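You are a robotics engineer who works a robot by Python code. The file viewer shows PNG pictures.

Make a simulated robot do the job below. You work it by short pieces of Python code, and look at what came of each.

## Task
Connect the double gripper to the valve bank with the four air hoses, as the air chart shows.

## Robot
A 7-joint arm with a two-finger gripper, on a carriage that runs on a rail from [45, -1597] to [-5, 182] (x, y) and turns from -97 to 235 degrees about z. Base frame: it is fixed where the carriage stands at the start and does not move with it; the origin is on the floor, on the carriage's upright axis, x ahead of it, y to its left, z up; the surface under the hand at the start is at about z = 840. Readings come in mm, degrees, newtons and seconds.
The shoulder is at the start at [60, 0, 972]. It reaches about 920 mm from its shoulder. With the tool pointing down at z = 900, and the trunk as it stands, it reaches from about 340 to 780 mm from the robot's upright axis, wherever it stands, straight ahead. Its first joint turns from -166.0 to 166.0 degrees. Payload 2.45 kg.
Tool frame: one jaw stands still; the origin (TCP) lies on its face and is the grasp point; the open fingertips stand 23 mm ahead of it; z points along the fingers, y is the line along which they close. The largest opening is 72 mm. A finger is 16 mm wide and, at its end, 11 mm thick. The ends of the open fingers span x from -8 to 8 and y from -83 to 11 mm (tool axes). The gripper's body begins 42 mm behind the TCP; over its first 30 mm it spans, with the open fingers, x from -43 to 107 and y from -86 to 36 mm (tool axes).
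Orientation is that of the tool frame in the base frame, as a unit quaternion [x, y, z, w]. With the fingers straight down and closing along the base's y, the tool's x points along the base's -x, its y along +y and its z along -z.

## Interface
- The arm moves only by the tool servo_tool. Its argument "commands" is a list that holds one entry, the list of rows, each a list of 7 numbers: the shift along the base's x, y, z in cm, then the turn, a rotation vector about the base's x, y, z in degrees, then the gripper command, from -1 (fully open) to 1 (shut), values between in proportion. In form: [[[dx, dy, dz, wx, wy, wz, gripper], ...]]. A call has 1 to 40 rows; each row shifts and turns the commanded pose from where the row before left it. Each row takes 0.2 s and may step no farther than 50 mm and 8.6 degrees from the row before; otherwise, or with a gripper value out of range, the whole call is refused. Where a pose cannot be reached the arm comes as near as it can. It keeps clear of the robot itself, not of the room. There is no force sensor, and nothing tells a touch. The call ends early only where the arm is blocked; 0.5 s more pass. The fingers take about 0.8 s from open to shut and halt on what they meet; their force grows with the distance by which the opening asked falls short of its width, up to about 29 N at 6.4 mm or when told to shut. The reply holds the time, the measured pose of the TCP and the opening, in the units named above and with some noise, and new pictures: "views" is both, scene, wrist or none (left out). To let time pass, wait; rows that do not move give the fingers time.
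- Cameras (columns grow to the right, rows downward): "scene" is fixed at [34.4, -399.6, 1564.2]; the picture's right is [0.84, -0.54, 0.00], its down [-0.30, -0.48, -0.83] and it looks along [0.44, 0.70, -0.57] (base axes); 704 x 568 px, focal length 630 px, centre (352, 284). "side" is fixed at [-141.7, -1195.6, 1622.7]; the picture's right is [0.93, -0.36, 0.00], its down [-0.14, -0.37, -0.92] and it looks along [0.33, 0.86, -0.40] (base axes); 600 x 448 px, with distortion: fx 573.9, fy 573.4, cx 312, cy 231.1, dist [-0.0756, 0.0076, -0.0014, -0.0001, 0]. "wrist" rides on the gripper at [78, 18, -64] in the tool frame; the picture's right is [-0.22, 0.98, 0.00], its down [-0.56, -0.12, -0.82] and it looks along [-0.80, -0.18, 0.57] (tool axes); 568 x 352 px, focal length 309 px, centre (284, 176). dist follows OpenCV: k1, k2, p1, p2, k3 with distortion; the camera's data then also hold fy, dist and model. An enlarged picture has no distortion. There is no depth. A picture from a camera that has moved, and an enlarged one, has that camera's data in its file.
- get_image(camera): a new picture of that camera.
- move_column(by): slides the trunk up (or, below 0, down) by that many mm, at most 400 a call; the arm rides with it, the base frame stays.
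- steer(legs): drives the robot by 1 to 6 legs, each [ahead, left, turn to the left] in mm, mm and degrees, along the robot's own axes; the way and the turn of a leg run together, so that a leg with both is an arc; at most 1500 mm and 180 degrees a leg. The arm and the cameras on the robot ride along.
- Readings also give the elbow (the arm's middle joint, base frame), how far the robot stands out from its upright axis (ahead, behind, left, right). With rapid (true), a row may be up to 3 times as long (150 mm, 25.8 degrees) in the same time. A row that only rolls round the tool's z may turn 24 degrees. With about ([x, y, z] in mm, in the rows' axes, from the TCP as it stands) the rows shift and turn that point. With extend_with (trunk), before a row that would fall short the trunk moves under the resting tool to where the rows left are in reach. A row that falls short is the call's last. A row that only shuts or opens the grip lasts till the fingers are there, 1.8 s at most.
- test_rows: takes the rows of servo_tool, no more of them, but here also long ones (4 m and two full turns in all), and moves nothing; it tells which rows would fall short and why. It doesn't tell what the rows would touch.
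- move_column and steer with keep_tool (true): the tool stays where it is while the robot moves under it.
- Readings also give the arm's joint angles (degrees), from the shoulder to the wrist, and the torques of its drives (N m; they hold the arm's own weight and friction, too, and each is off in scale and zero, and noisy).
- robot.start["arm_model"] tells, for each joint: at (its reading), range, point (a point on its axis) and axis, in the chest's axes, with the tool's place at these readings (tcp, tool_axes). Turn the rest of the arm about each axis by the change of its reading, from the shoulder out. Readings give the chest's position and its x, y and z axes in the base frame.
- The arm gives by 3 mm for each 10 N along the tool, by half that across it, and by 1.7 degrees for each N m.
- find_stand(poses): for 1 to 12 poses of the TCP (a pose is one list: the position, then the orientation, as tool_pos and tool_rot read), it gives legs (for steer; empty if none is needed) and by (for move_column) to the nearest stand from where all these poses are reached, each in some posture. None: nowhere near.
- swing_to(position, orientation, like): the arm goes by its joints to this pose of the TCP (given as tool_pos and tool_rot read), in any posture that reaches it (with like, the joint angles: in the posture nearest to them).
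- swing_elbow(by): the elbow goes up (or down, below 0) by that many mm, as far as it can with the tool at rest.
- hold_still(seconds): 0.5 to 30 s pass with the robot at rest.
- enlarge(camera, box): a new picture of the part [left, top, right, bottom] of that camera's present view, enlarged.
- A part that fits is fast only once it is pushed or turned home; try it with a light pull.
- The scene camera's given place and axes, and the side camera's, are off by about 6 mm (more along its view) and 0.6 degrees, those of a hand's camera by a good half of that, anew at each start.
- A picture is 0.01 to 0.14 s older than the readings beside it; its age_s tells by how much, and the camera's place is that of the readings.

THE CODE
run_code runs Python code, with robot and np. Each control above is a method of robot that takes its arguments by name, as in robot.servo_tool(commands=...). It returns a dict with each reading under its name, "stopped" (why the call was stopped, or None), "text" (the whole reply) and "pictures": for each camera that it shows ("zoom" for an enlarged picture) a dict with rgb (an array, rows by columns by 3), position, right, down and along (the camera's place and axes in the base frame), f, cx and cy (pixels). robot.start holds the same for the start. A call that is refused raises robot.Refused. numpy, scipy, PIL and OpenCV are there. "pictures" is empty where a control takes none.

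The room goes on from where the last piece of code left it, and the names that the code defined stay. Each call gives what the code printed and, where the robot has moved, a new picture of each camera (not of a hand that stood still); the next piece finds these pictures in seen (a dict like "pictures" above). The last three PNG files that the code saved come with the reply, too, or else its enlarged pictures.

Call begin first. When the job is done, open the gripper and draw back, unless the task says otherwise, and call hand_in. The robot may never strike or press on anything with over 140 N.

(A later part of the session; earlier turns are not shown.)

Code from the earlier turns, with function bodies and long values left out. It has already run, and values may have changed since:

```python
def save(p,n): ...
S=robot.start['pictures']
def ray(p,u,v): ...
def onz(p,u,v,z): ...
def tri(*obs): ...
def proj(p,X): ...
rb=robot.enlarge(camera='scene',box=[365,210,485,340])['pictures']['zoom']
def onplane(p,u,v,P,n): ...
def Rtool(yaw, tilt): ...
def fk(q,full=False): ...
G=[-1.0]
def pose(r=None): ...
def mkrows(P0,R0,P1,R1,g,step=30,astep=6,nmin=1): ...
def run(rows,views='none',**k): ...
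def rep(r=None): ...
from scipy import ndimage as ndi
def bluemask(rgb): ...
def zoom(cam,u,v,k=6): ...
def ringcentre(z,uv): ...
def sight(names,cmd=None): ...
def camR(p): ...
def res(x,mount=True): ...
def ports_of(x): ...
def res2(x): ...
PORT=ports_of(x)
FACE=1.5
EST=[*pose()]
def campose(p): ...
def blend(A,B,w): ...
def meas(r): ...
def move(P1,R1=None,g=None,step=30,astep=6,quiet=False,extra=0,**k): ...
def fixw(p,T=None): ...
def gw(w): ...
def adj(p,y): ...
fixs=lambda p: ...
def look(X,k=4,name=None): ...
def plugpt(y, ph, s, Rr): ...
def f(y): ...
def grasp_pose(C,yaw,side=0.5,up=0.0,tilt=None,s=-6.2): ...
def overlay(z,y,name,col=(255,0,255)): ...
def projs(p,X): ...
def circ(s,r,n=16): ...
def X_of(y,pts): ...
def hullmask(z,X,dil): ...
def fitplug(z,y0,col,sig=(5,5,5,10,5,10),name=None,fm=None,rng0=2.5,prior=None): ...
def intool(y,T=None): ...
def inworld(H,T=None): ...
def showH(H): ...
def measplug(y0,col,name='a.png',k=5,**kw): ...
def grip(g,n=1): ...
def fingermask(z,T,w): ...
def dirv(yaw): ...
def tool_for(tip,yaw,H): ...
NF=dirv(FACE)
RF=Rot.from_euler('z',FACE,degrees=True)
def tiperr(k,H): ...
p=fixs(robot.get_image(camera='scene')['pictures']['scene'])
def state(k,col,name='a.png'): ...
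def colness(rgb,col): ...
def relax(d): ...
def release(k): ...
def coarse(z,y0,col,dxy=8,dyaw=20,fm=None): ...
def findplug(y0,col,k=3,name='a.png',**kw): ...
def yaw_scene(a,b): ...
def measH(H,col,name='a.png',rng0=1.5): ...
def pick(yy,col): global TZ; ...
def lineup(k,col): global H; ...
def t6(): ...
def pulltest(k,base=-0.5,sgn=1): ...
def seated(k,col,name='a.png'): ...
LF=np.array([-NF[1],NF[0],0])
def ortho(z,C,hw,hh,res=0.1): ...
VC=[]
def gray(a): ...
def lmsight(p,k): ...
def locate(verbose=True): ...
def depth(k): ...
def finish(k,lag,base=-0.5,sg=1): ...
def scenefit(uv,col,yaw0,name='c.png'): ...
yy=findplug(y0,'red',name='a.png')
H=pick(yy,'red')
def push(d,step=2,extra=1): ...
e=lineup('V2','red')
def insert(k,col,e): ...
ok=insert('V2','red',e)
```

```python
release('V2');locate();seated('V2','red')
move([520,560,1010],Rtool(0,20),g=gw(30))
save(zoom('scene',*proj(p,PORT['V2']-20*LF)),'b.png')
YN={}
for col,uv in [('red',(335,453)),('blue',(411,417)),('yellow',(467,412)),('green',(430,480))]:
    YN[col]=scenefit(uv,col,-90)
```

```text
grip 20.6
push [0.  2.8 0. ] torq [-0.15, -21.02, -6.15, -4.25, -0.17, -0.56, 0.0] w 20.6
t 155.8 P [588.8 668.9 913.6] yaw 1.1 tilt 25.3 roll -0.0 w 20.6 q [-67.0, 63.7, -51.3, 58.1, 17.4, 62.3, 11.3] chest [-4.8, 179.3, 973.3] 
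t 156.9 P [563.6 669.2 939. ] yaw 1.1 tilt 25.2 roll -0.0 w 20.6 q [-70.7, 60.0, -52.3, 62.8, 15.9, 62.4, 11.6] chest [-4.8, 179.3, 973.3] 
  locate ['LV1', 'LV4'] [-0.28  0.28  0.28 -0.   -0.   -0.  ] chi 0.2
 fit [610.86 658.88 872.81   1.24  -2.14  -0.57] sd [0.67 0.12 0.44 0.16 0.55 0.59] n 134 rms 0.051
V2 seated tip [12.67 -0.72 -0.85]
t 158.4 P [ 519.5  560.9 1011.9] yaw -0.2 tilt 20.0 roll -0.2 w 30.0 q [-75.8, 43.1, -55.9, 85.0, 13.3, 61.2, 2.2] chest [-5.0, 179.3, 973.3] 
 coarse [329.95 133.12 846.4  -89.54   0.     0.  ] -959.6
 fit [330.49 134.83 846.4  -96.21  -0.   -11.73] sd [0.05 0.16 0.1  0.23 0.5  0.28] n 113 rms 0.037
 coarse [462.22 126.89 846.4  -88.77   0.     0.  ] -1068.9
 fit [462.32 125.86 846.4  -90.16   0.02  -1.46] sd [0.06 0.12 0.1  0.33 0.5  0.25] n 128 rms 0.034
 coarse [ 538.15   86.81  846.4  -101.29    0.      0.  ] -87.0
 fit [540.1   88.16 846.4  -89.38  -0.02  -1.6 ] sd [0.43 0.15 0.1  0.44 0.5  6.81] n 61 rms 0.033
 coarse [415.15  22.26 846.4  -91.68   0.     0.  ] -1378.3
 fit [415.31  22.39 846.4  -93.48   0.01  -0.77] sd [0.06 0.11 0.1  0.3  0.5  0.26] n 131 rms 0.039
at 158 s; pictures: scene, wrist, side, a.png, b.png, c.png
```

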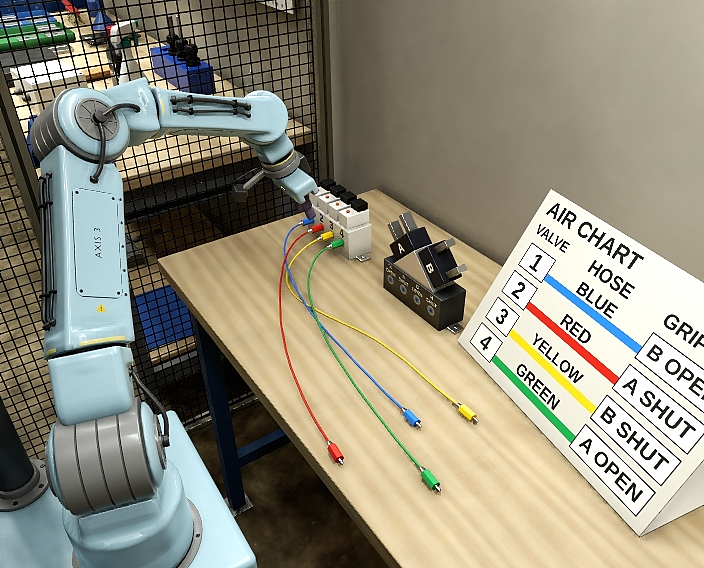

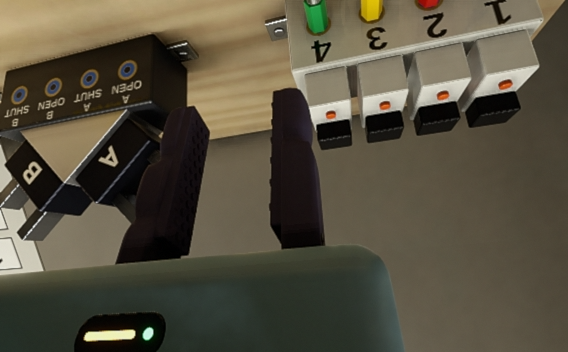

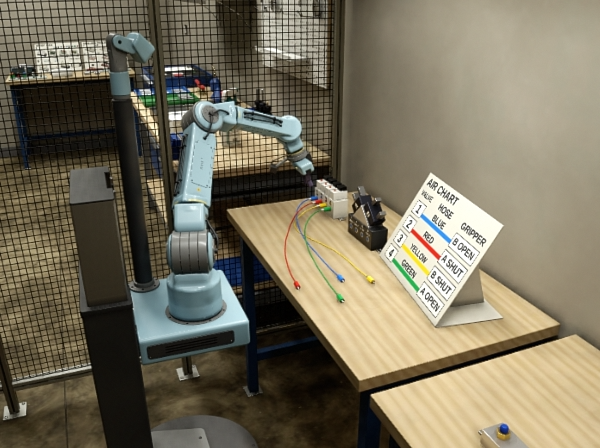

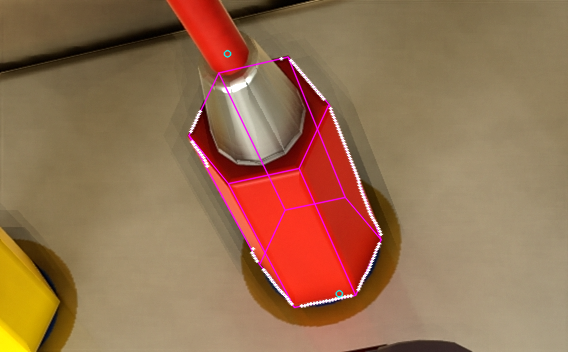

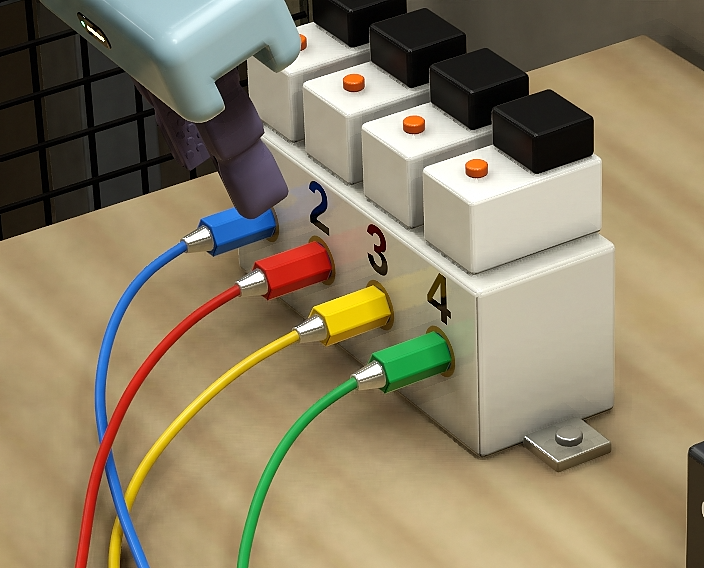

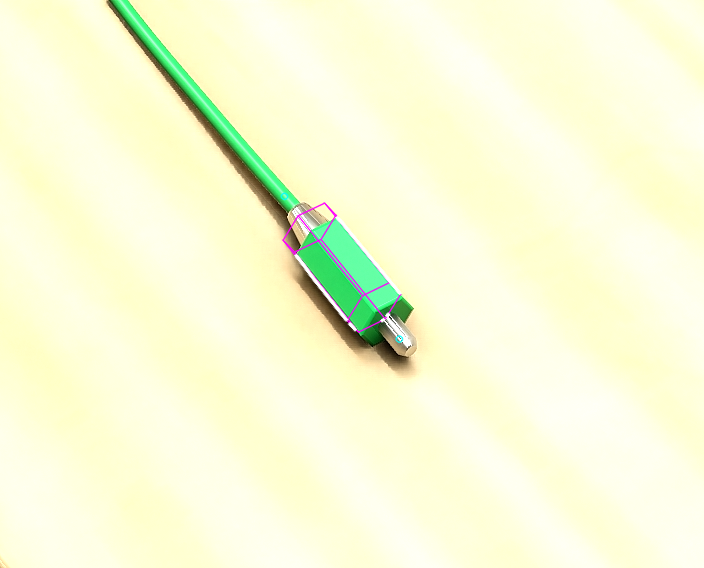

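```python
y0=np.r_[415,18,846.4,-93,0,0];TZ=840
P1,R1=np.array([480,280,1000.]),Rtool(-35,15);P2,R2=grasp_pose(y0,y0[3],8,90);P3,R3=grasp_pose(y0,y0[3],0,0)
print(robot.test_rows(commands=[mkrows(*EST,P1,R1,0,40,8)+mkrows(P1,R1,P2,R2,0,40,8)+mkrows(P2,R2,P3,R3,0,20)])['text'])
move(P1,R1);move(P2,R2);move(*grasp_pose(y0,y0[3],8,30),step=20)
yy=findplug(y0,'green')
```

```text
every row is in reach
t 160.8 P [479.3 278.8 998.4] yaw -35.2 tilt 15.0 roll 0.2 w 30.0 q [-72.3, 30.5, -72.7, 116.8, 14.7, 51.6, 8.0] chest [-4.9, 179.4, 973.1] 
t 163.2 P [431.5  26.6 954.3] yaw -92.7 tilt 24.9 roll -0.2 w 30.0 q [-45.4, 45.5, -82.2, 124.4, 24.1, 46.9, 25.3] chest [-5.4, 179.5, 972.6] 
t 164.1 P [431.4  26.8 895. ] yaw -93.2 tilt 25.0 roll -0.1 w 30.0 q [-40.4, 49.3, -73.4, 127.5, 35.6, 38.2, 23.5] chest [-5.3, 179.3, 972.7] 
 coarse [416.51  18.39 846.4  -92.82   0.     0.  ] -3085.1
 fit [416.52  17.77 846.16 -93.53   0.63   0.66] sd [0.19 0.5  0.36 0.22 0.56 0.58] n 167 rms 0.058
at 164 s; pictures: scene, wrist, side, a.png
```

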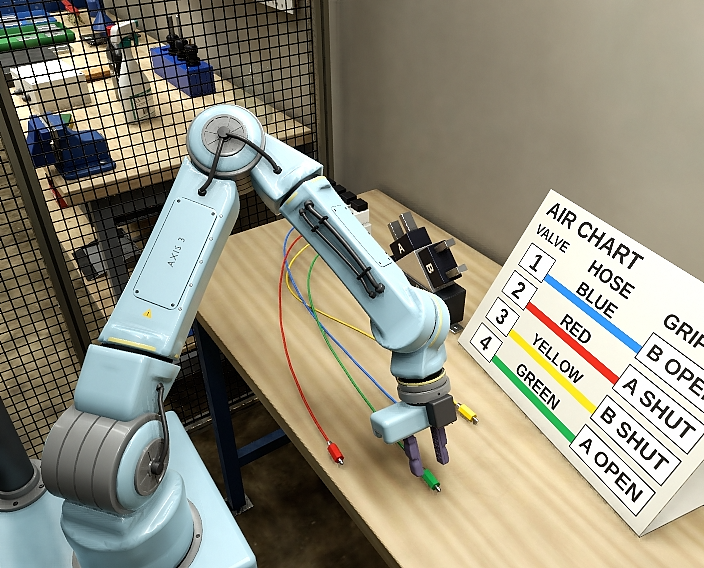

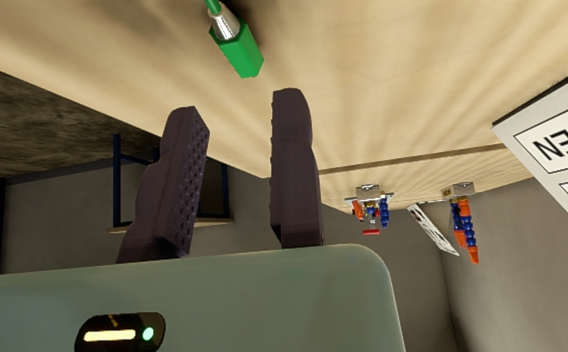

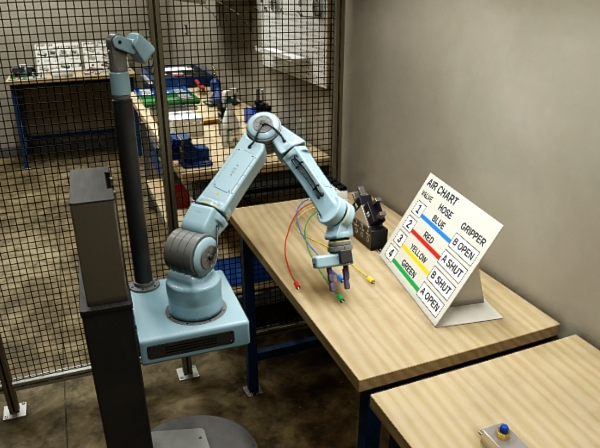

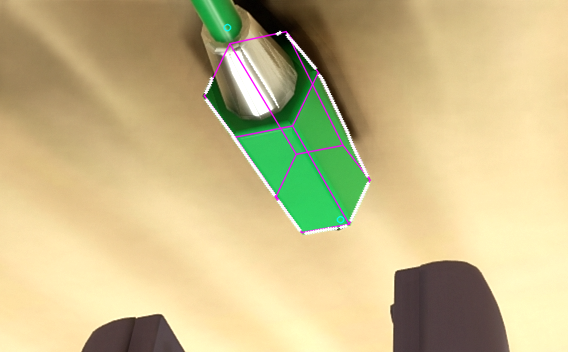

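```python
H=pick(yy,'green')
if H is not None:
    move(*tool_for([450,70,930],-75,H),step=15,astep=5)
    move(*tool_for([520,190,960],-40,H),step=15,astep=5)
```

```text
t 165.1 P [429.6  25.4 878.4] yaw -93.5 tilt 25.1 roll -0.1 w 30.0 q [-38.8, 50.2, -70.5, 128.3, 38.9, 35.6, 23.3] chest [-5.0, 179.4, 972.7] 
 coarse [416.    18.3  846.16 -93.43   0.63   0.66] -4867.7
 fit [415.92  17.64 846.06 -93.42   0.1   -0.45] sd [0.08 0.23 0.13 0.16 0.24 0.42] n 155 rms 0.035
t 165.8 P [426.9  26.4 865.8] yaw -93.6 tilt 25.1 roll -0.1 w 30.0 q [-37.7, 50.5, -68.6, 128.9, 41.1, 33.6, 22.9] chest [-5.2, 179.4, 972.7] 
 coarse [415.96  18.16 846.06 -92.98   0.1   -0.45] -6742.2
 fit [416.01  17.61 846.25 -93.05  -0.16   0.36] sd [0.1  0.26 0.11 0.22 0.24 0.52] n 128 rms 0.046
t 166.7 P [424.4  26.8 865.5] yaw -93.1 tilt 25.0 roll -0.1 w 30.0 q [-37.7, 50.0, -68.1, 129.7, 41.7, 32.4, 22.3] chest [-5.2, 179.4, 972.7] 
 fit [415.43  18.03 845.81 -93.15  -0.09   0.13] sd [0.1  0.26 0.11 0.23 0.23 0.49] n 105 rms 0.030
  in hand [ 0.73 -8.23 21.25] yaw/pitch/roll at nominal [-0.07 -0.08  0.16] w 30.0
grip 18.3
grip 13.7
t 169.3 P [424.   25.9 894.9] yaw -93.1 tilt 25.0 roll -0.1 w 13.7 q [-40.6, 48.3, -73.5, 128.7, 35.7, 37.1, 23.5] chest [-5.1, 179.3, 972.7] 
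 fit [415.29  18.09 876.15 -92.55   0.02  -0.24] sd [0.11 0.28 0.13 0.25 0.24 0.53] n 100 rms 0.032
  in hand [ 0.58 -7.54 21.03] yaw/pitch/roll at nominal [ 0.55  0.02 -0.18] w 13.7
t 171.2 P [449.8 102.4 949.4] yaw -75.4 tilt 24.9 roll -0.2 w 13.7 q [-56.6, 42.4, -79.9, 126.8, 25.7, 40.7, 21.6] chest [-5.2, 179.3, 972.7] 
t 173.5 P [502.8 216.  979.3] yaw -40.5 tilt 24.9 roll 0.5 w 13.7 q [-66.4, 33.7, -72.9, 120.7, 21.6, 36.3, 9.4] chest [-5.1, 179.4, 972.3]
at 173 s; pictures: scene, wrist, side, a.png, b.png
```

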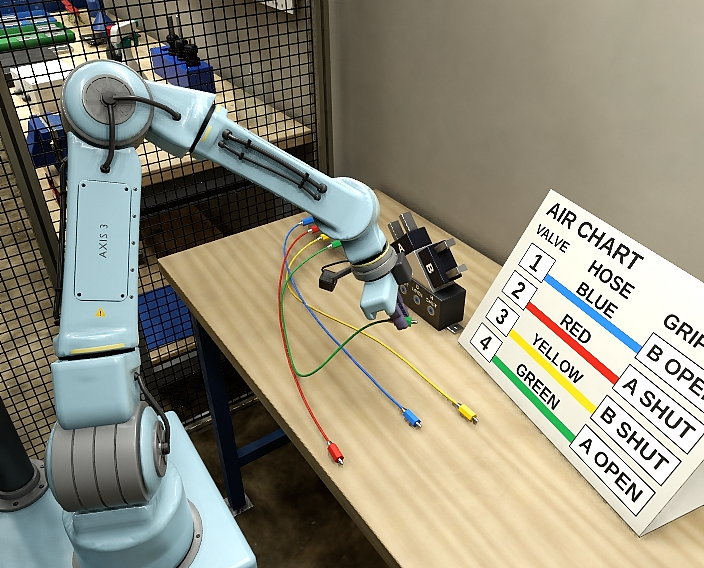

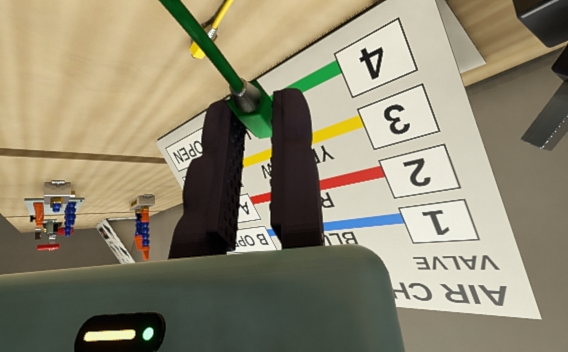

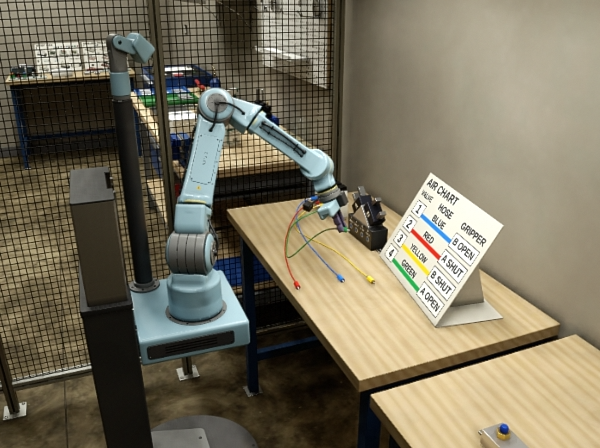

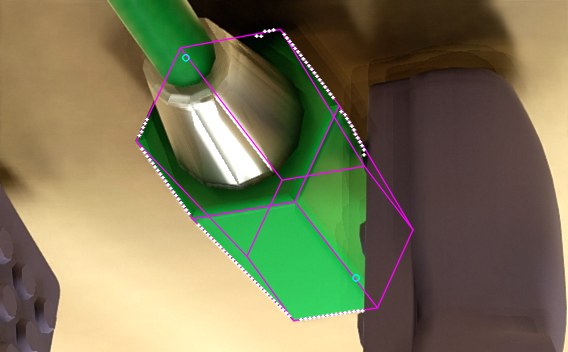

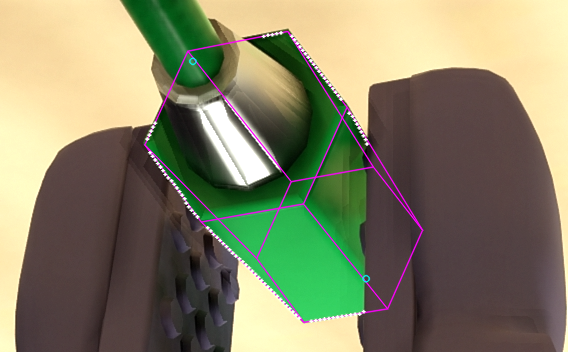

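```python
move(*tool_for([585,300,950],-10,H),step=15,astep=5)
save(robot.enlarge(camera='scene',box=[190,200,480,500])['pictures']['zoom'],'a.png')
move(*tool_for([595,409,930],FACE,H),step=15,astep=5)
save(robot.enlarge(camera='scene',box=[190,200,480,500])['pictures']['zoom'],'b.png')
```

```text
t 175.5 P [554.6 311.3 969. ] yaw -10.6 tilt 25.1 roll -0.2 w 13.7 q [-57.3, 31.3, -51.8, 111.7, 22.6, 31.3, -7.4] chest [-5.2, 179.3, 972.3] 
t 178.2 P [565.3 414.2 949.2] yaw 0.8 tilt 25.2 roll -0.2 w 13.7 q [-59.9, 36.3, -45.3, 104.5, 24.1, 32.0, -9.3] chest [-5.1, 179.3, 972.4]
at 178 s; pictures: scene, wrist, side, a.png, b.png
```

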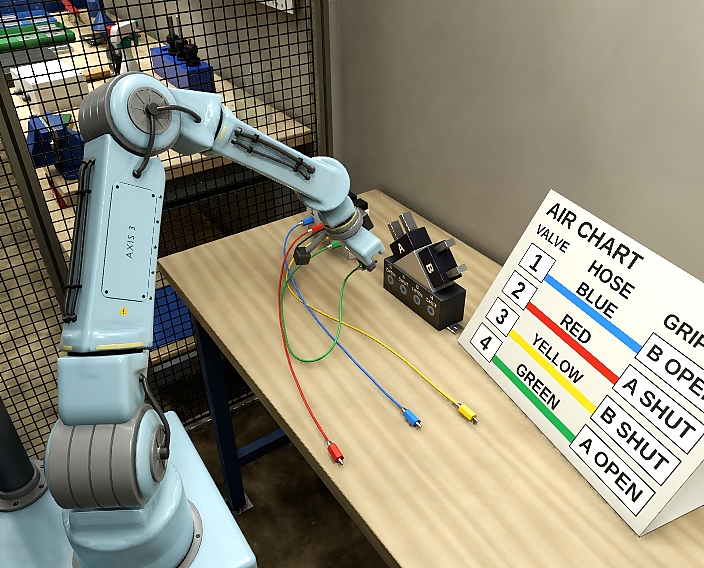

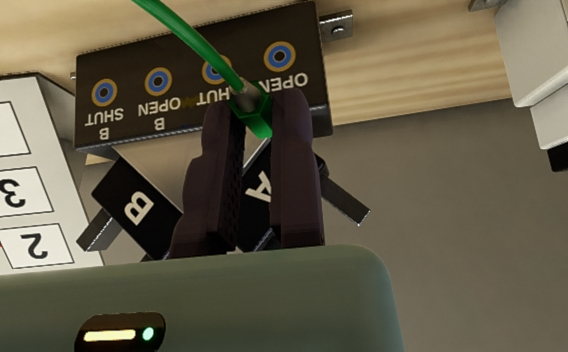

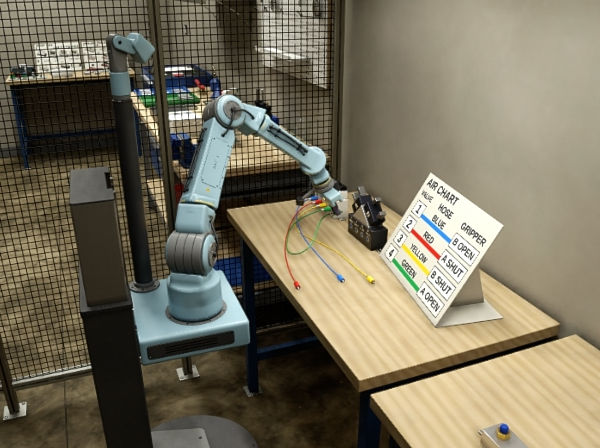

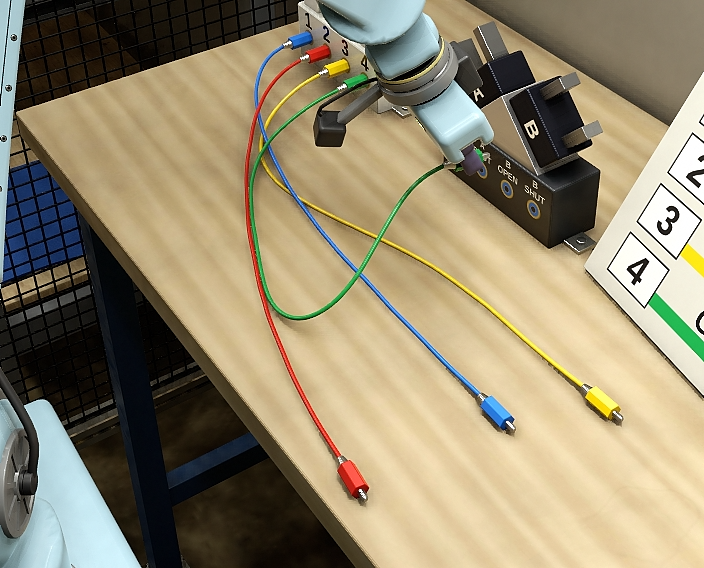

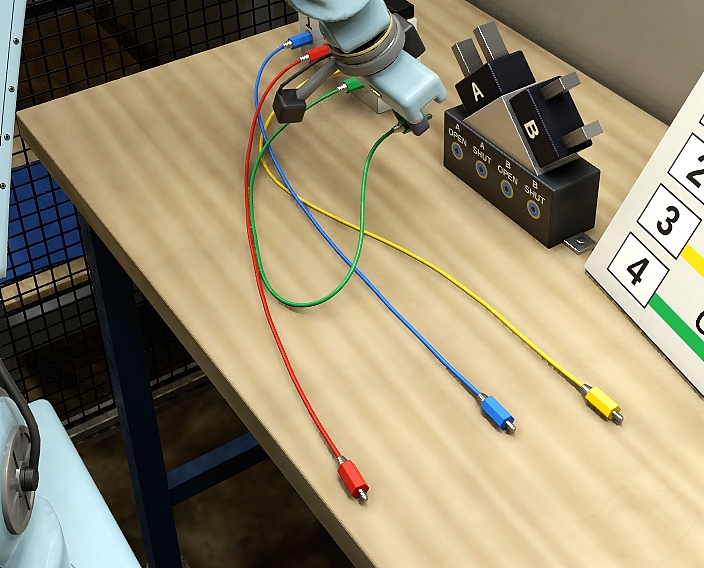

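```python
for a,b in [((427,123),(196,156)),((357,211),(275,101)),((198,158),(392,342))]:
    X,er=tri((VC[0],*a),(fixs(rb),*b));print(RF.inv().apply(X-PORT['AO']),er)
P,R=tool_for(PORT['AO']+11*NF,FACE,H)
for t in [(-43,0,-42),(-43,0,-72)]: print(RF.inv().apply(P+R.apply(t)-PORT['AO']))
e=lineup('AO','green')
```

```text
[ 8.54 17.75 64.82] [0.25, 0.25]
[ 10.67 -31.69 114.58] [0.14, 0.14]
[  -7.19 -132.37   64.81] [4.92, 4.92]
[ 0.9   7.41 75.54]
[-11.79   7.54 102.73]
t 179.6 P [572.  417.1 893.6] yaw 0.8 tilt 25.1 roll -0.2 w 13.7 q [-54.8, 40.5, -38.2, 105.6, 30.3, 24.0, -10.2] chest [-5.0, 179.3, 972.4] 
  locate ['BO', 'BS', 'LBO', 'LBS'] [-0.44  0.12  0.44  0.01 -0.02 -0.02] chi 1.0
 fit [579.54 409.21 875.1    0.01  -0.4   -1.86] sd [0.31 0.1  0.13 0.26 0.27 0.59] n 101 rms 0.049
  in hand [ 0.81 -7.59 20.68] yaw/pitch/roll at nominal [-0.82 -0.28 -1.8 ] w 13.7
  tip-port (ahead,left,up) [-25.26   0.05   0.73] yaw -1.49 pitch -0.40
t 180.6 P [586.6 414.4 892.8] yaw 2.8 tilt 24.8 roll 0.1 w 13.7 q [-51.6, 41.2, -36.0, 102.9, 29.6, 25.4, -12.8] chest [-5.1, 179.3, 972.4] 
  locate ['BO', 'BS', 'LBO', 'LBS'] [ 0.6  -0.34 -0.21  0.05 -0.03  0.05] chi 2.7
  tip-port (ahead,left,up) [-9.28 -0.63 -0.28] yaw 0.16 pitch -0.04
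t 181.4 P [592.8 415.3 893.3] yaw 2.8 tilt 24.8 roll 0.1 w 13.7 q [-51.1, 41.8, -36.0, 101.6, 29.3, 26.2, -12.9] chest [-5.0, 179.3, 972.4] 
  locate ['BO', 'BS', 'LBO', 'LBS'] [ 0.03 -0.06 -0.14  0.05 -0.03  0.03] chi 2.2
  tip-port (ahead,left,up) [-3.18 -0.2  -0.23] yaw 0.16 pitch -0.04
at 181 s; pictures: scene, wrist, side, a.png, b.png
```

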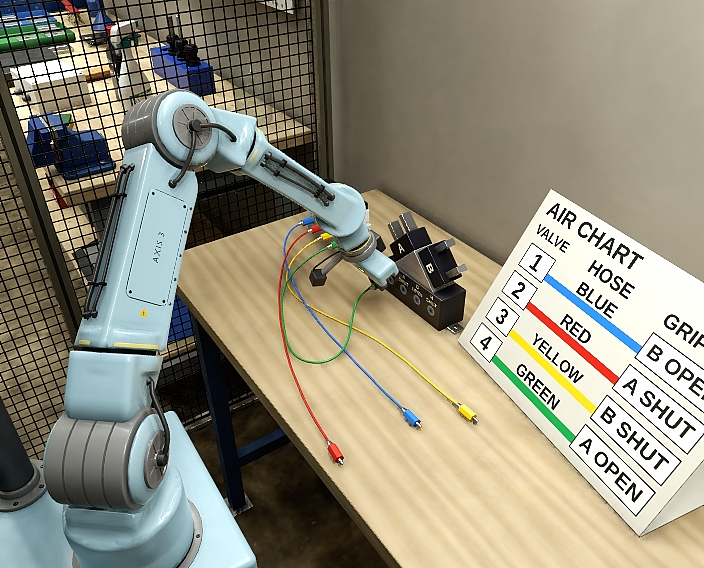

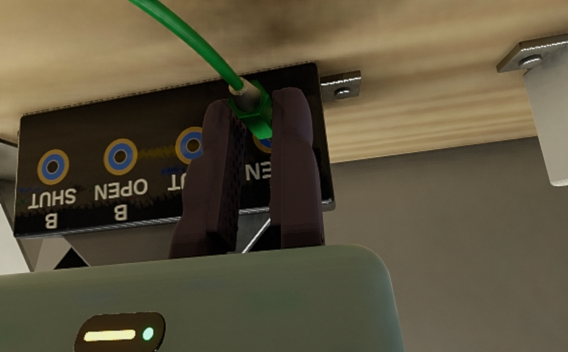

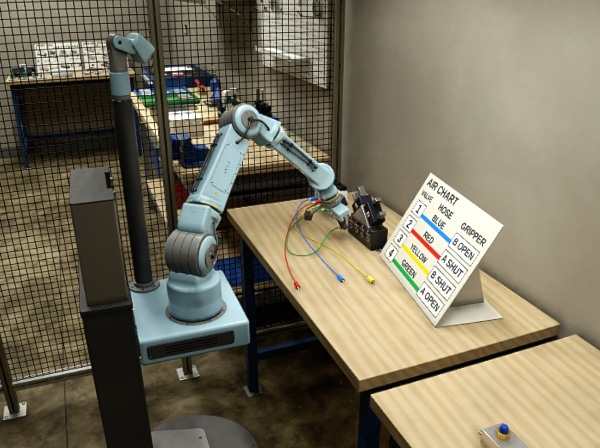

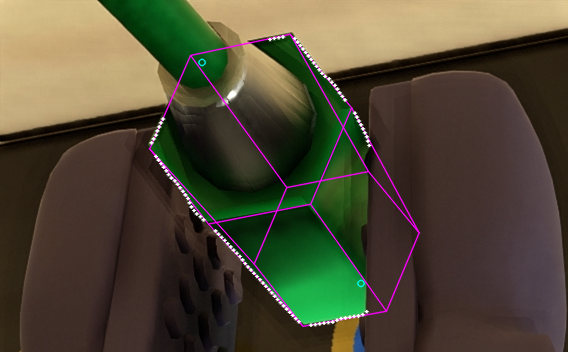

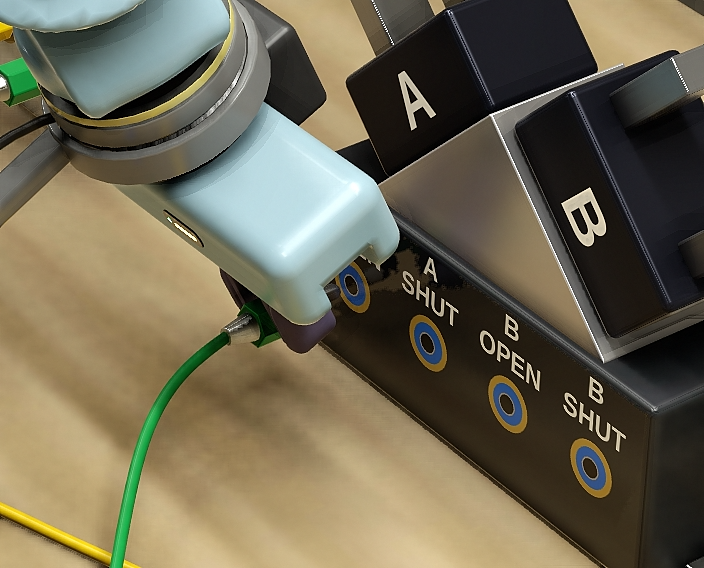

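```python
ok=insert('AO','green',e);print(ok)
h=measH(H,'green')
```

```text
push [5.78 0.14 0.16] torq [-0.42, -16.62, -5.06, -5.35, -0.02, -0.69, -0.02] w 13.7
    tip [ 1.36 -0.33 -0.04]
push [5. 0. 0.] torq [0.08, -16.73, -5.17, -6.48, 0.05, -1.55, -0.1] w 13.7
    tip [ 4.74 -0.39 -0.04]
push [4. 0. 0.] torq [0.9, -16.65, -6.29, -7.63, 0.06, -2.57, -0.11] w 13.7
    tip [ 6.44 -0.48 -0.11]
push [3. 0. 0.] torq [0.82, -16.99, -5.79, -7.39, 0.07, -2.26, -0.13] w 13.7
    tip [10.08 -0.15 -0.03]
push [1.5 0.  0. ] torq [0.95, -17.62, -6.69, -8.29, 0.06, -2.96, -0.15] w 13.7
    tip [10.46 -0.24 -0.09]
push [1.5 0.  0. ] torq [0.68, -17.34, -6.67, -9.28, 0.11, -3.42, -0.11] w 13.7
    tip [10.57 -0.3  -0.16]
home 10.57 load -2.9 lag 7.0
push [-7.03  0.    0.  ] torq [-0.87, -17.11, -3.65, -5.01, 0.13, -0.42, -0.09] w 13.7
push [-1.3  0.   0. ] torq [-1.04, -17.49, -3.11, -3.72, 0.12, 0.37, -0.05] w 13.7
push [-1.3  0.   0. ] torq [-1.76, -17.11, -2.81, -3.78, 0.02, 0.71, -0.02] w 13.7
    tip [10.72 -0.32 -0.02]
push [8.1 0.  0. ] torq [-0.3, -17.54, -5.94, -8.51, 0.15, -2.55, -0.12] w 13.7
    tip [10.6  -0.26 -0.1 ]
push [-4.5  0.   0. ] torq [-0.14, -17.68, -4.45, -5.03, 0.08, -0.74, -0.12] w 13.7
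    tip [10.87 -0.38 -0.1 ]
under pull 10.72 (1.2 Nm), again 10.60, at rest 10.87
True
 fit [614.73 409.43 874.98   1.07   0.85  -0.87] sd [0.29 0.09 0.13 0.27 0.26 0.54] n 101 rms 0.045
  in hand [ 1.48 -7.3  19.92] yaw/pitch/roll at nominal [-1.14  0.21 -0.94] w 13.7
at 190 s; pictures: scene, wrist, side, b.png, a.png
```

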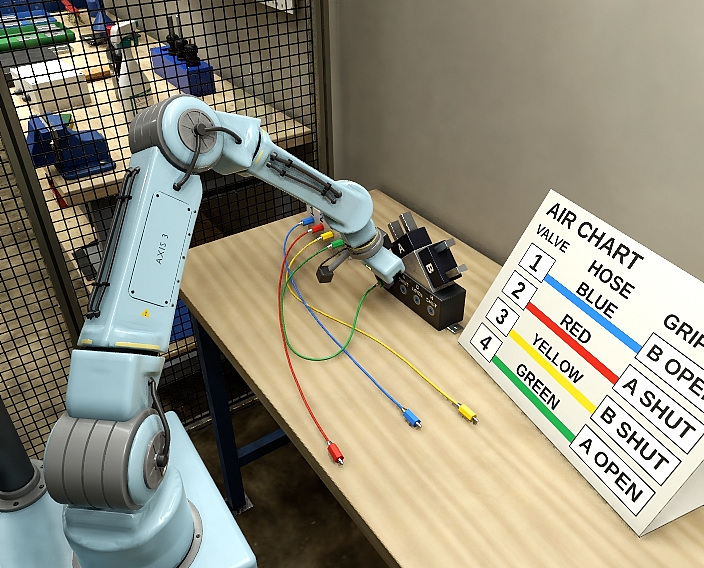

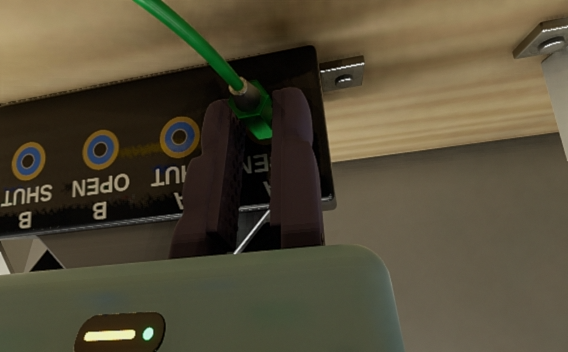

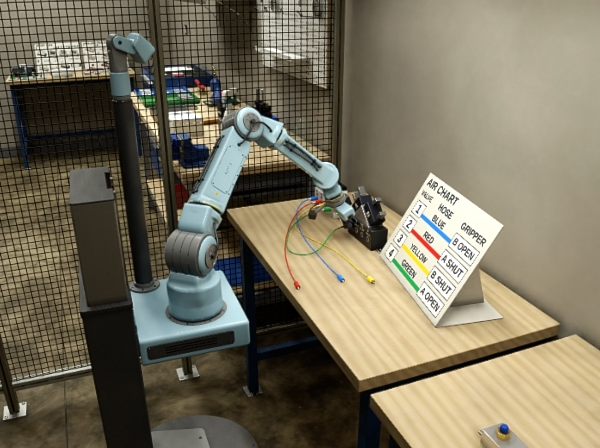

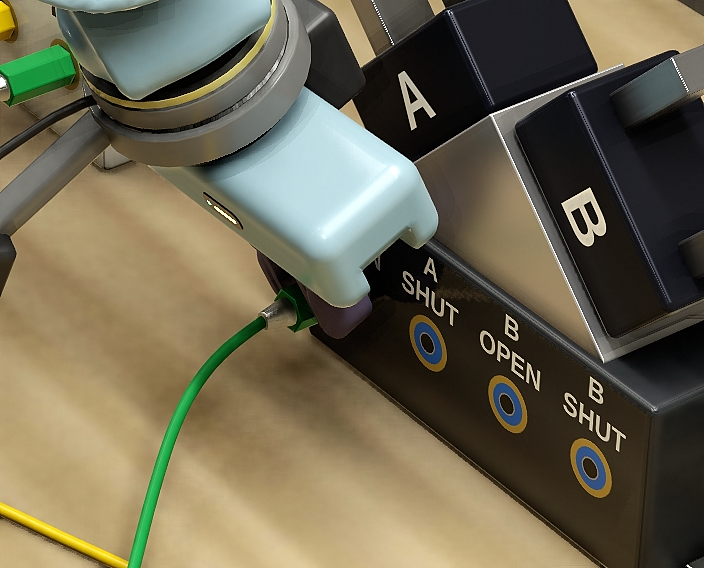

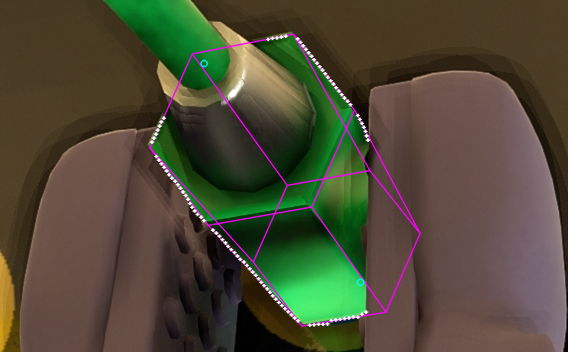

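```python
release('AO');locate();seated('AO','green')
save(zoom('scene',*proj(p,PORT['AS'])),'b.png')
move([500,330,1000],Rtool(-20,20),g=gw(30))
def scenefit(uv,col,yaw0,name='c.png'):
    z=fixs(zoom('scene',*uv));m=ndi.binary_opening(colness(z['rgb'],col)>(0.7 if col=='yellow' else 1),iterations=9)
    lab,n=ndi.label(m);c=proj(z,onz(fixs(S['scene']),*uv,846.4))
    cs=[np.array(ndi.center_of_mass(lab==i+1))[::-1] for i in range(n)];c=min(cs,key=lambda a:np.linalg.norm(a-c))
    y=np.r_[onz(z,*c,846.4),yaw0,0,0];y=coarse(z,y,col,dxy=6,dyaw=24)
    return fitplug(z,y,col,name=name,sig=(5,5,0.1,10,0.5,10),rng0=3)
y0=scenefit((335,453),'red',-94);TZ=840
P2,R2=grasp_pose(y0,y0[3],8,90);P3,R3=grasp_pose(y0,y0[3],0,0)
print(robot.test_rows(commands=[mkrows(*EST,P2,R2,0,40,8)+mkrows(P2,R2,P3,R3,0,20)])['text'])
```

```text
grip 20.4
push [0.  2.8 0. ] torq [-0.27, -16.45, -5.12, -4.61, -0.08, -0.4, -0.04] w 20.4
t 192.6 P [593.6 417.4 916.3] yaw 2.2 tilt 24.4 roll -0.0 w 20.4 q [-53.5, 40.9, -39.6, 99.9, 27.1, 31.1, -12.7] chest [-5.3, 179.1, 971.5] 
t 193.5 P [569.8 419.6 942.9] yaw 2.4 tilt 24.4 roll 0.1 w 20.4 q [-57.9, 36.9, -42.9, 103.2, 24.4, 32.2, -10.7] chest [-5.2, 179.1, 971.5] 
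  locate ['AS', 'BO', 'BS', 'LBO', 'LBS'] [ 0.32  0.14  0.4   0.05 -0.04 -0.03] chi 1.7
 fit [612.5  409.69 876.33   1.28   2.48  -1.  ] sd [0.51 0.09 0.35 0.15 0.43 0.59] n 160 rms 0.046
AO seated tip [7.7  0.17 0.82]
t 195.0 P [498.8 328.9 999.6] yaw -19.8 tilt 20.2 roll -0.1 w 29.7 q [-73.3, 29.5, -65.8, 114.4, 14.5, 43.5, 4.5] chest [-4.6, 179.4, 973.5] 
 coarse [329.98 133.4  846.4  -90.52   0.     0.  ] -968.0
 fit [330.5  134.85 846.4  -96.22  -0.   -11.75] sd [0.05 0.15 0.1  0.23 0.5  0.28] n 113 rms 0.036
every row is in reach
at 195 s; pictures: scene, wrist, side, a.png, b.png, c.png
```

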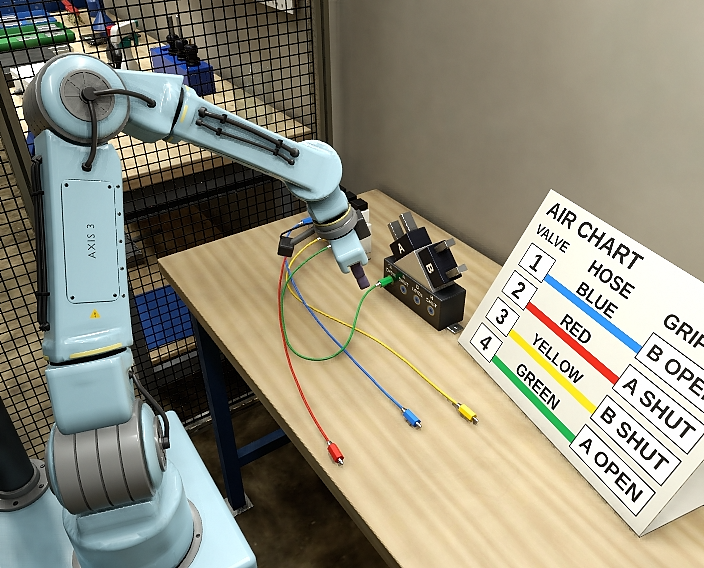

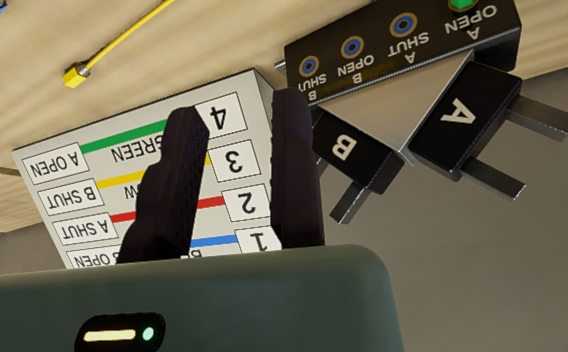

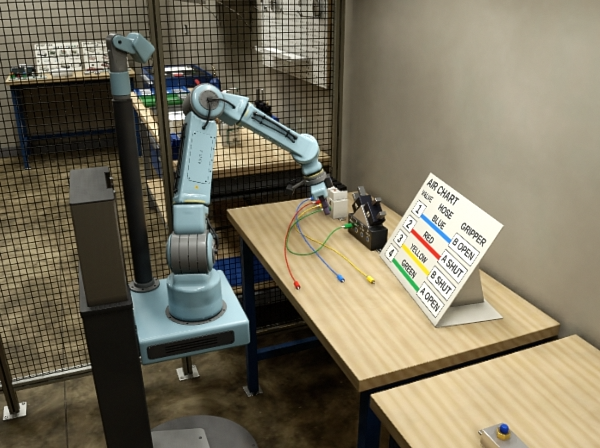

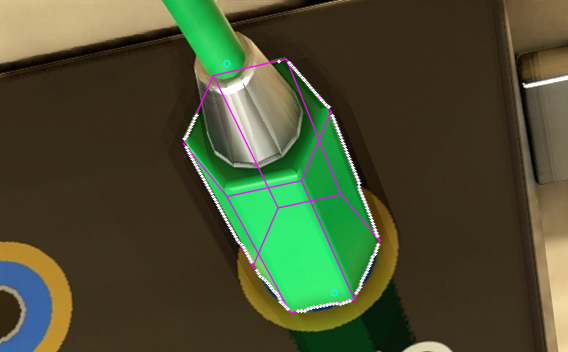

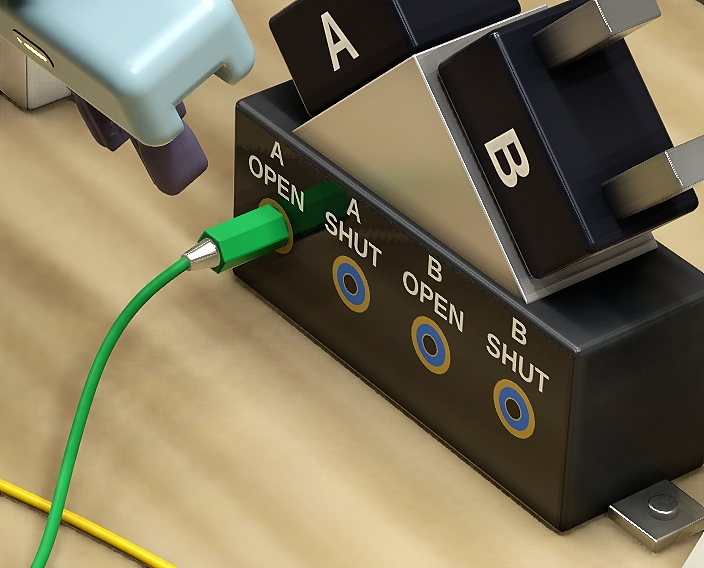

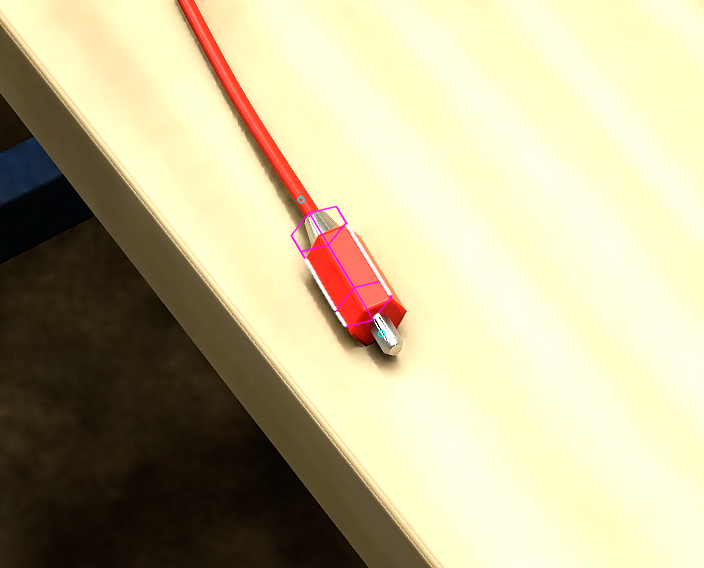

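```python
y0=np.r_[330.5,128,846.4,-96,0,0]
move(*grasp_pose(y0,y0[3],8,90),step=25);move(*grasp_pose(y0,y0[3],8,30),step=20)
yy=findplug(y0,'red')
```

```text
t 198.1 P [346.  134.3 954.6] yaw -95.9 tilt 25.3 roll 0.2 w 29.7 q [-73.6, 45.5, -94.6, 139.3, 19.2, 49.1, 39.7] chest [-4.7, 179.6, 973.5] 
t 199.1 P [348.7 135.7 894.5] yaw -96.0 tilt 25.0 roll -0.3 w 29.7 q [-65.8, 47.1, -81.1, 142.7, 32.3, 38.2, 38.8] chest [-4.6, 179.4, 973.5] 
 coarse [331.6  128.95 846.4  -96.28   0.     0.  ] -3026.0
 fit [331.07 127.06 845.54 -95.78  -0.34   0.92] sd [0.2  0.46 0.34 0.22 0.51 0.55] n 170 rms 0.049
at 199 s; pictures: scene, wrist, side, a.png
```

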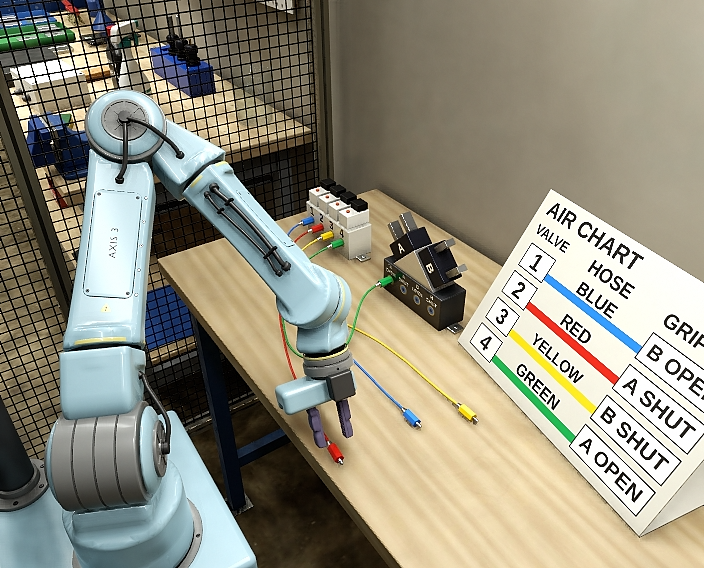

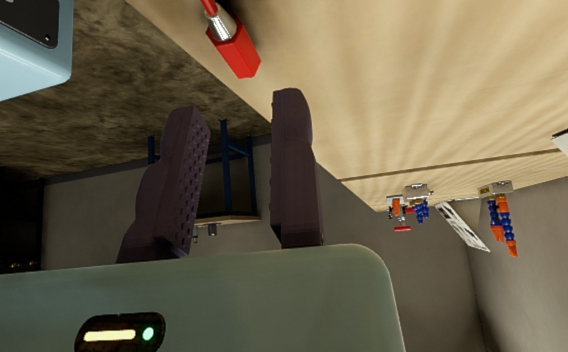

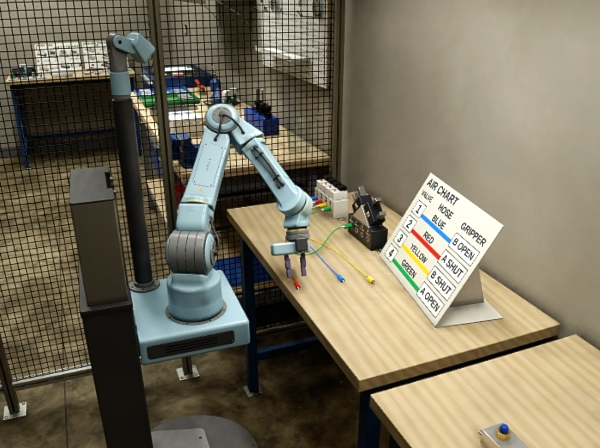

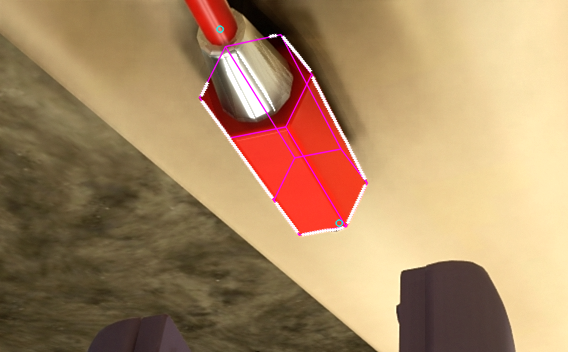

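```python
H=pick(yy,'red')
if H is not None:
    move(*tool_for([420,135,935],-70,H),step=15,astep=5)
    move(*tool_for([530,220,950],-35,H),step=15,astep=5)
    move(*tool_for([595,368,925],FACE,H),step=15,astep=5)
    save(robot.enlarge(camera='scene',box=[190,200,480,500])['pictures']['zoom'],'c.png')
```

```text
t 199.8 P [345.1 133.6 877.1] yaw -95.9 tilt 24.9 roll -0.1 w 29.7 q [-63.5, 47.2, -76.9, 144.2, 37.2, 34.1, 37.9] chest [-4.6, 179.4, 973.5] 
 coarse [331.52 127.32 845.54 -95.82  -0.34   0.92] -4991.5
 fit [331.62 127.12 845.81 -95.94  -0.19   0.25] sd [0.11 0.26 0.15 0.19 0.25 0.44] n 156 rms 0.046
t 200.6 P [343.9 135.4 865.9] yaw -95.8 tilt 24.9 roll -0.2 w 29.7 q [-61.7, 47.5, -73.8, 144.6, 40.3, 31.7, 37.3] chest [-4.6, 179.4, 973.5] 
 coarse [330.78 126.27 845.81 -95.9   -0.19   0.25] -6769.2
 fit [331.51 127.55 846.67 -96.09  -0.17   0.24] sd [0.1  0.25 0.11 0.2  0.22 0.51] n 133 rms 0.046
t 201.4 P [340.4 134.7 865.8] yaw -96.3 tilt 25.1 roll 0.2 w 29.7 q [-62.1, 47.4, -74.0, 145.3, 40.9, 31.2, 37.6] chest [-4.6, 179.4, 973.5] 
 fit [331.13 129.66 846.15 -96.63   0.11  -0.09] sd [0.11 0.24 0.11 0.22 0.21 0.48] n 111 rms 0.028
  in hand [ 2.38 -8.28 20.42] yaw/pitch/roll at nominal [-0.5   0.14 -0.13] w 29.7
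grip 18.7
grip 13.5
t 204.5 P [340.1 135.  894.9] yaw -96.2 tilt 25.0 roll 0.1 w 13.5 q [-66.7, 46.5, -81.7, 144.0, 32.6, 37.3, 39.2] chest [-4.6, 179.4, 973.5] 
 fit [331.52 129.21 876.58 -96.22  -0.67  -0.8 ] sd [0.12 0.25 0.12 0.24 0.23 0.54] n 106 rms 0.032
  in hand [ 1.94 -7.63 20.19] yaw/pitch/roll at nominal [-0.03 -0.66 -0.85] w 13.5
t 206.4 P [417.5 165.4 955.2] yaw -69.7 tilt 24.3 roll 0.2 w 13.5 q [-71.7, 38.8, -83.9, 132.5, 21.4, 39.2, 28.3] chest [-5.8, 180.4, 972.5] 
t 208.5 P [511.7 242.7 968.8] yaw -35.1 tilt 24.3 roll 0.3 w 13.5 q [-64.1, 32.2, -65.5, 119.3, 18.8, 33.9, 11.7] chest [-5.8, 180.1, 972.5] 
t 211.0 P [565.2 376.2 943.3] yaw 1.1 tilt 24.2 roll -0.2 w 13.5 q [-53.0, 33.3, -39.9, 107.8, 22.3, 28.7, -11.0] chest [-5.8, 179.1, 973.6]
at 211 s; pictures: scene, wrist, side, a.png, b.png, c.png
```

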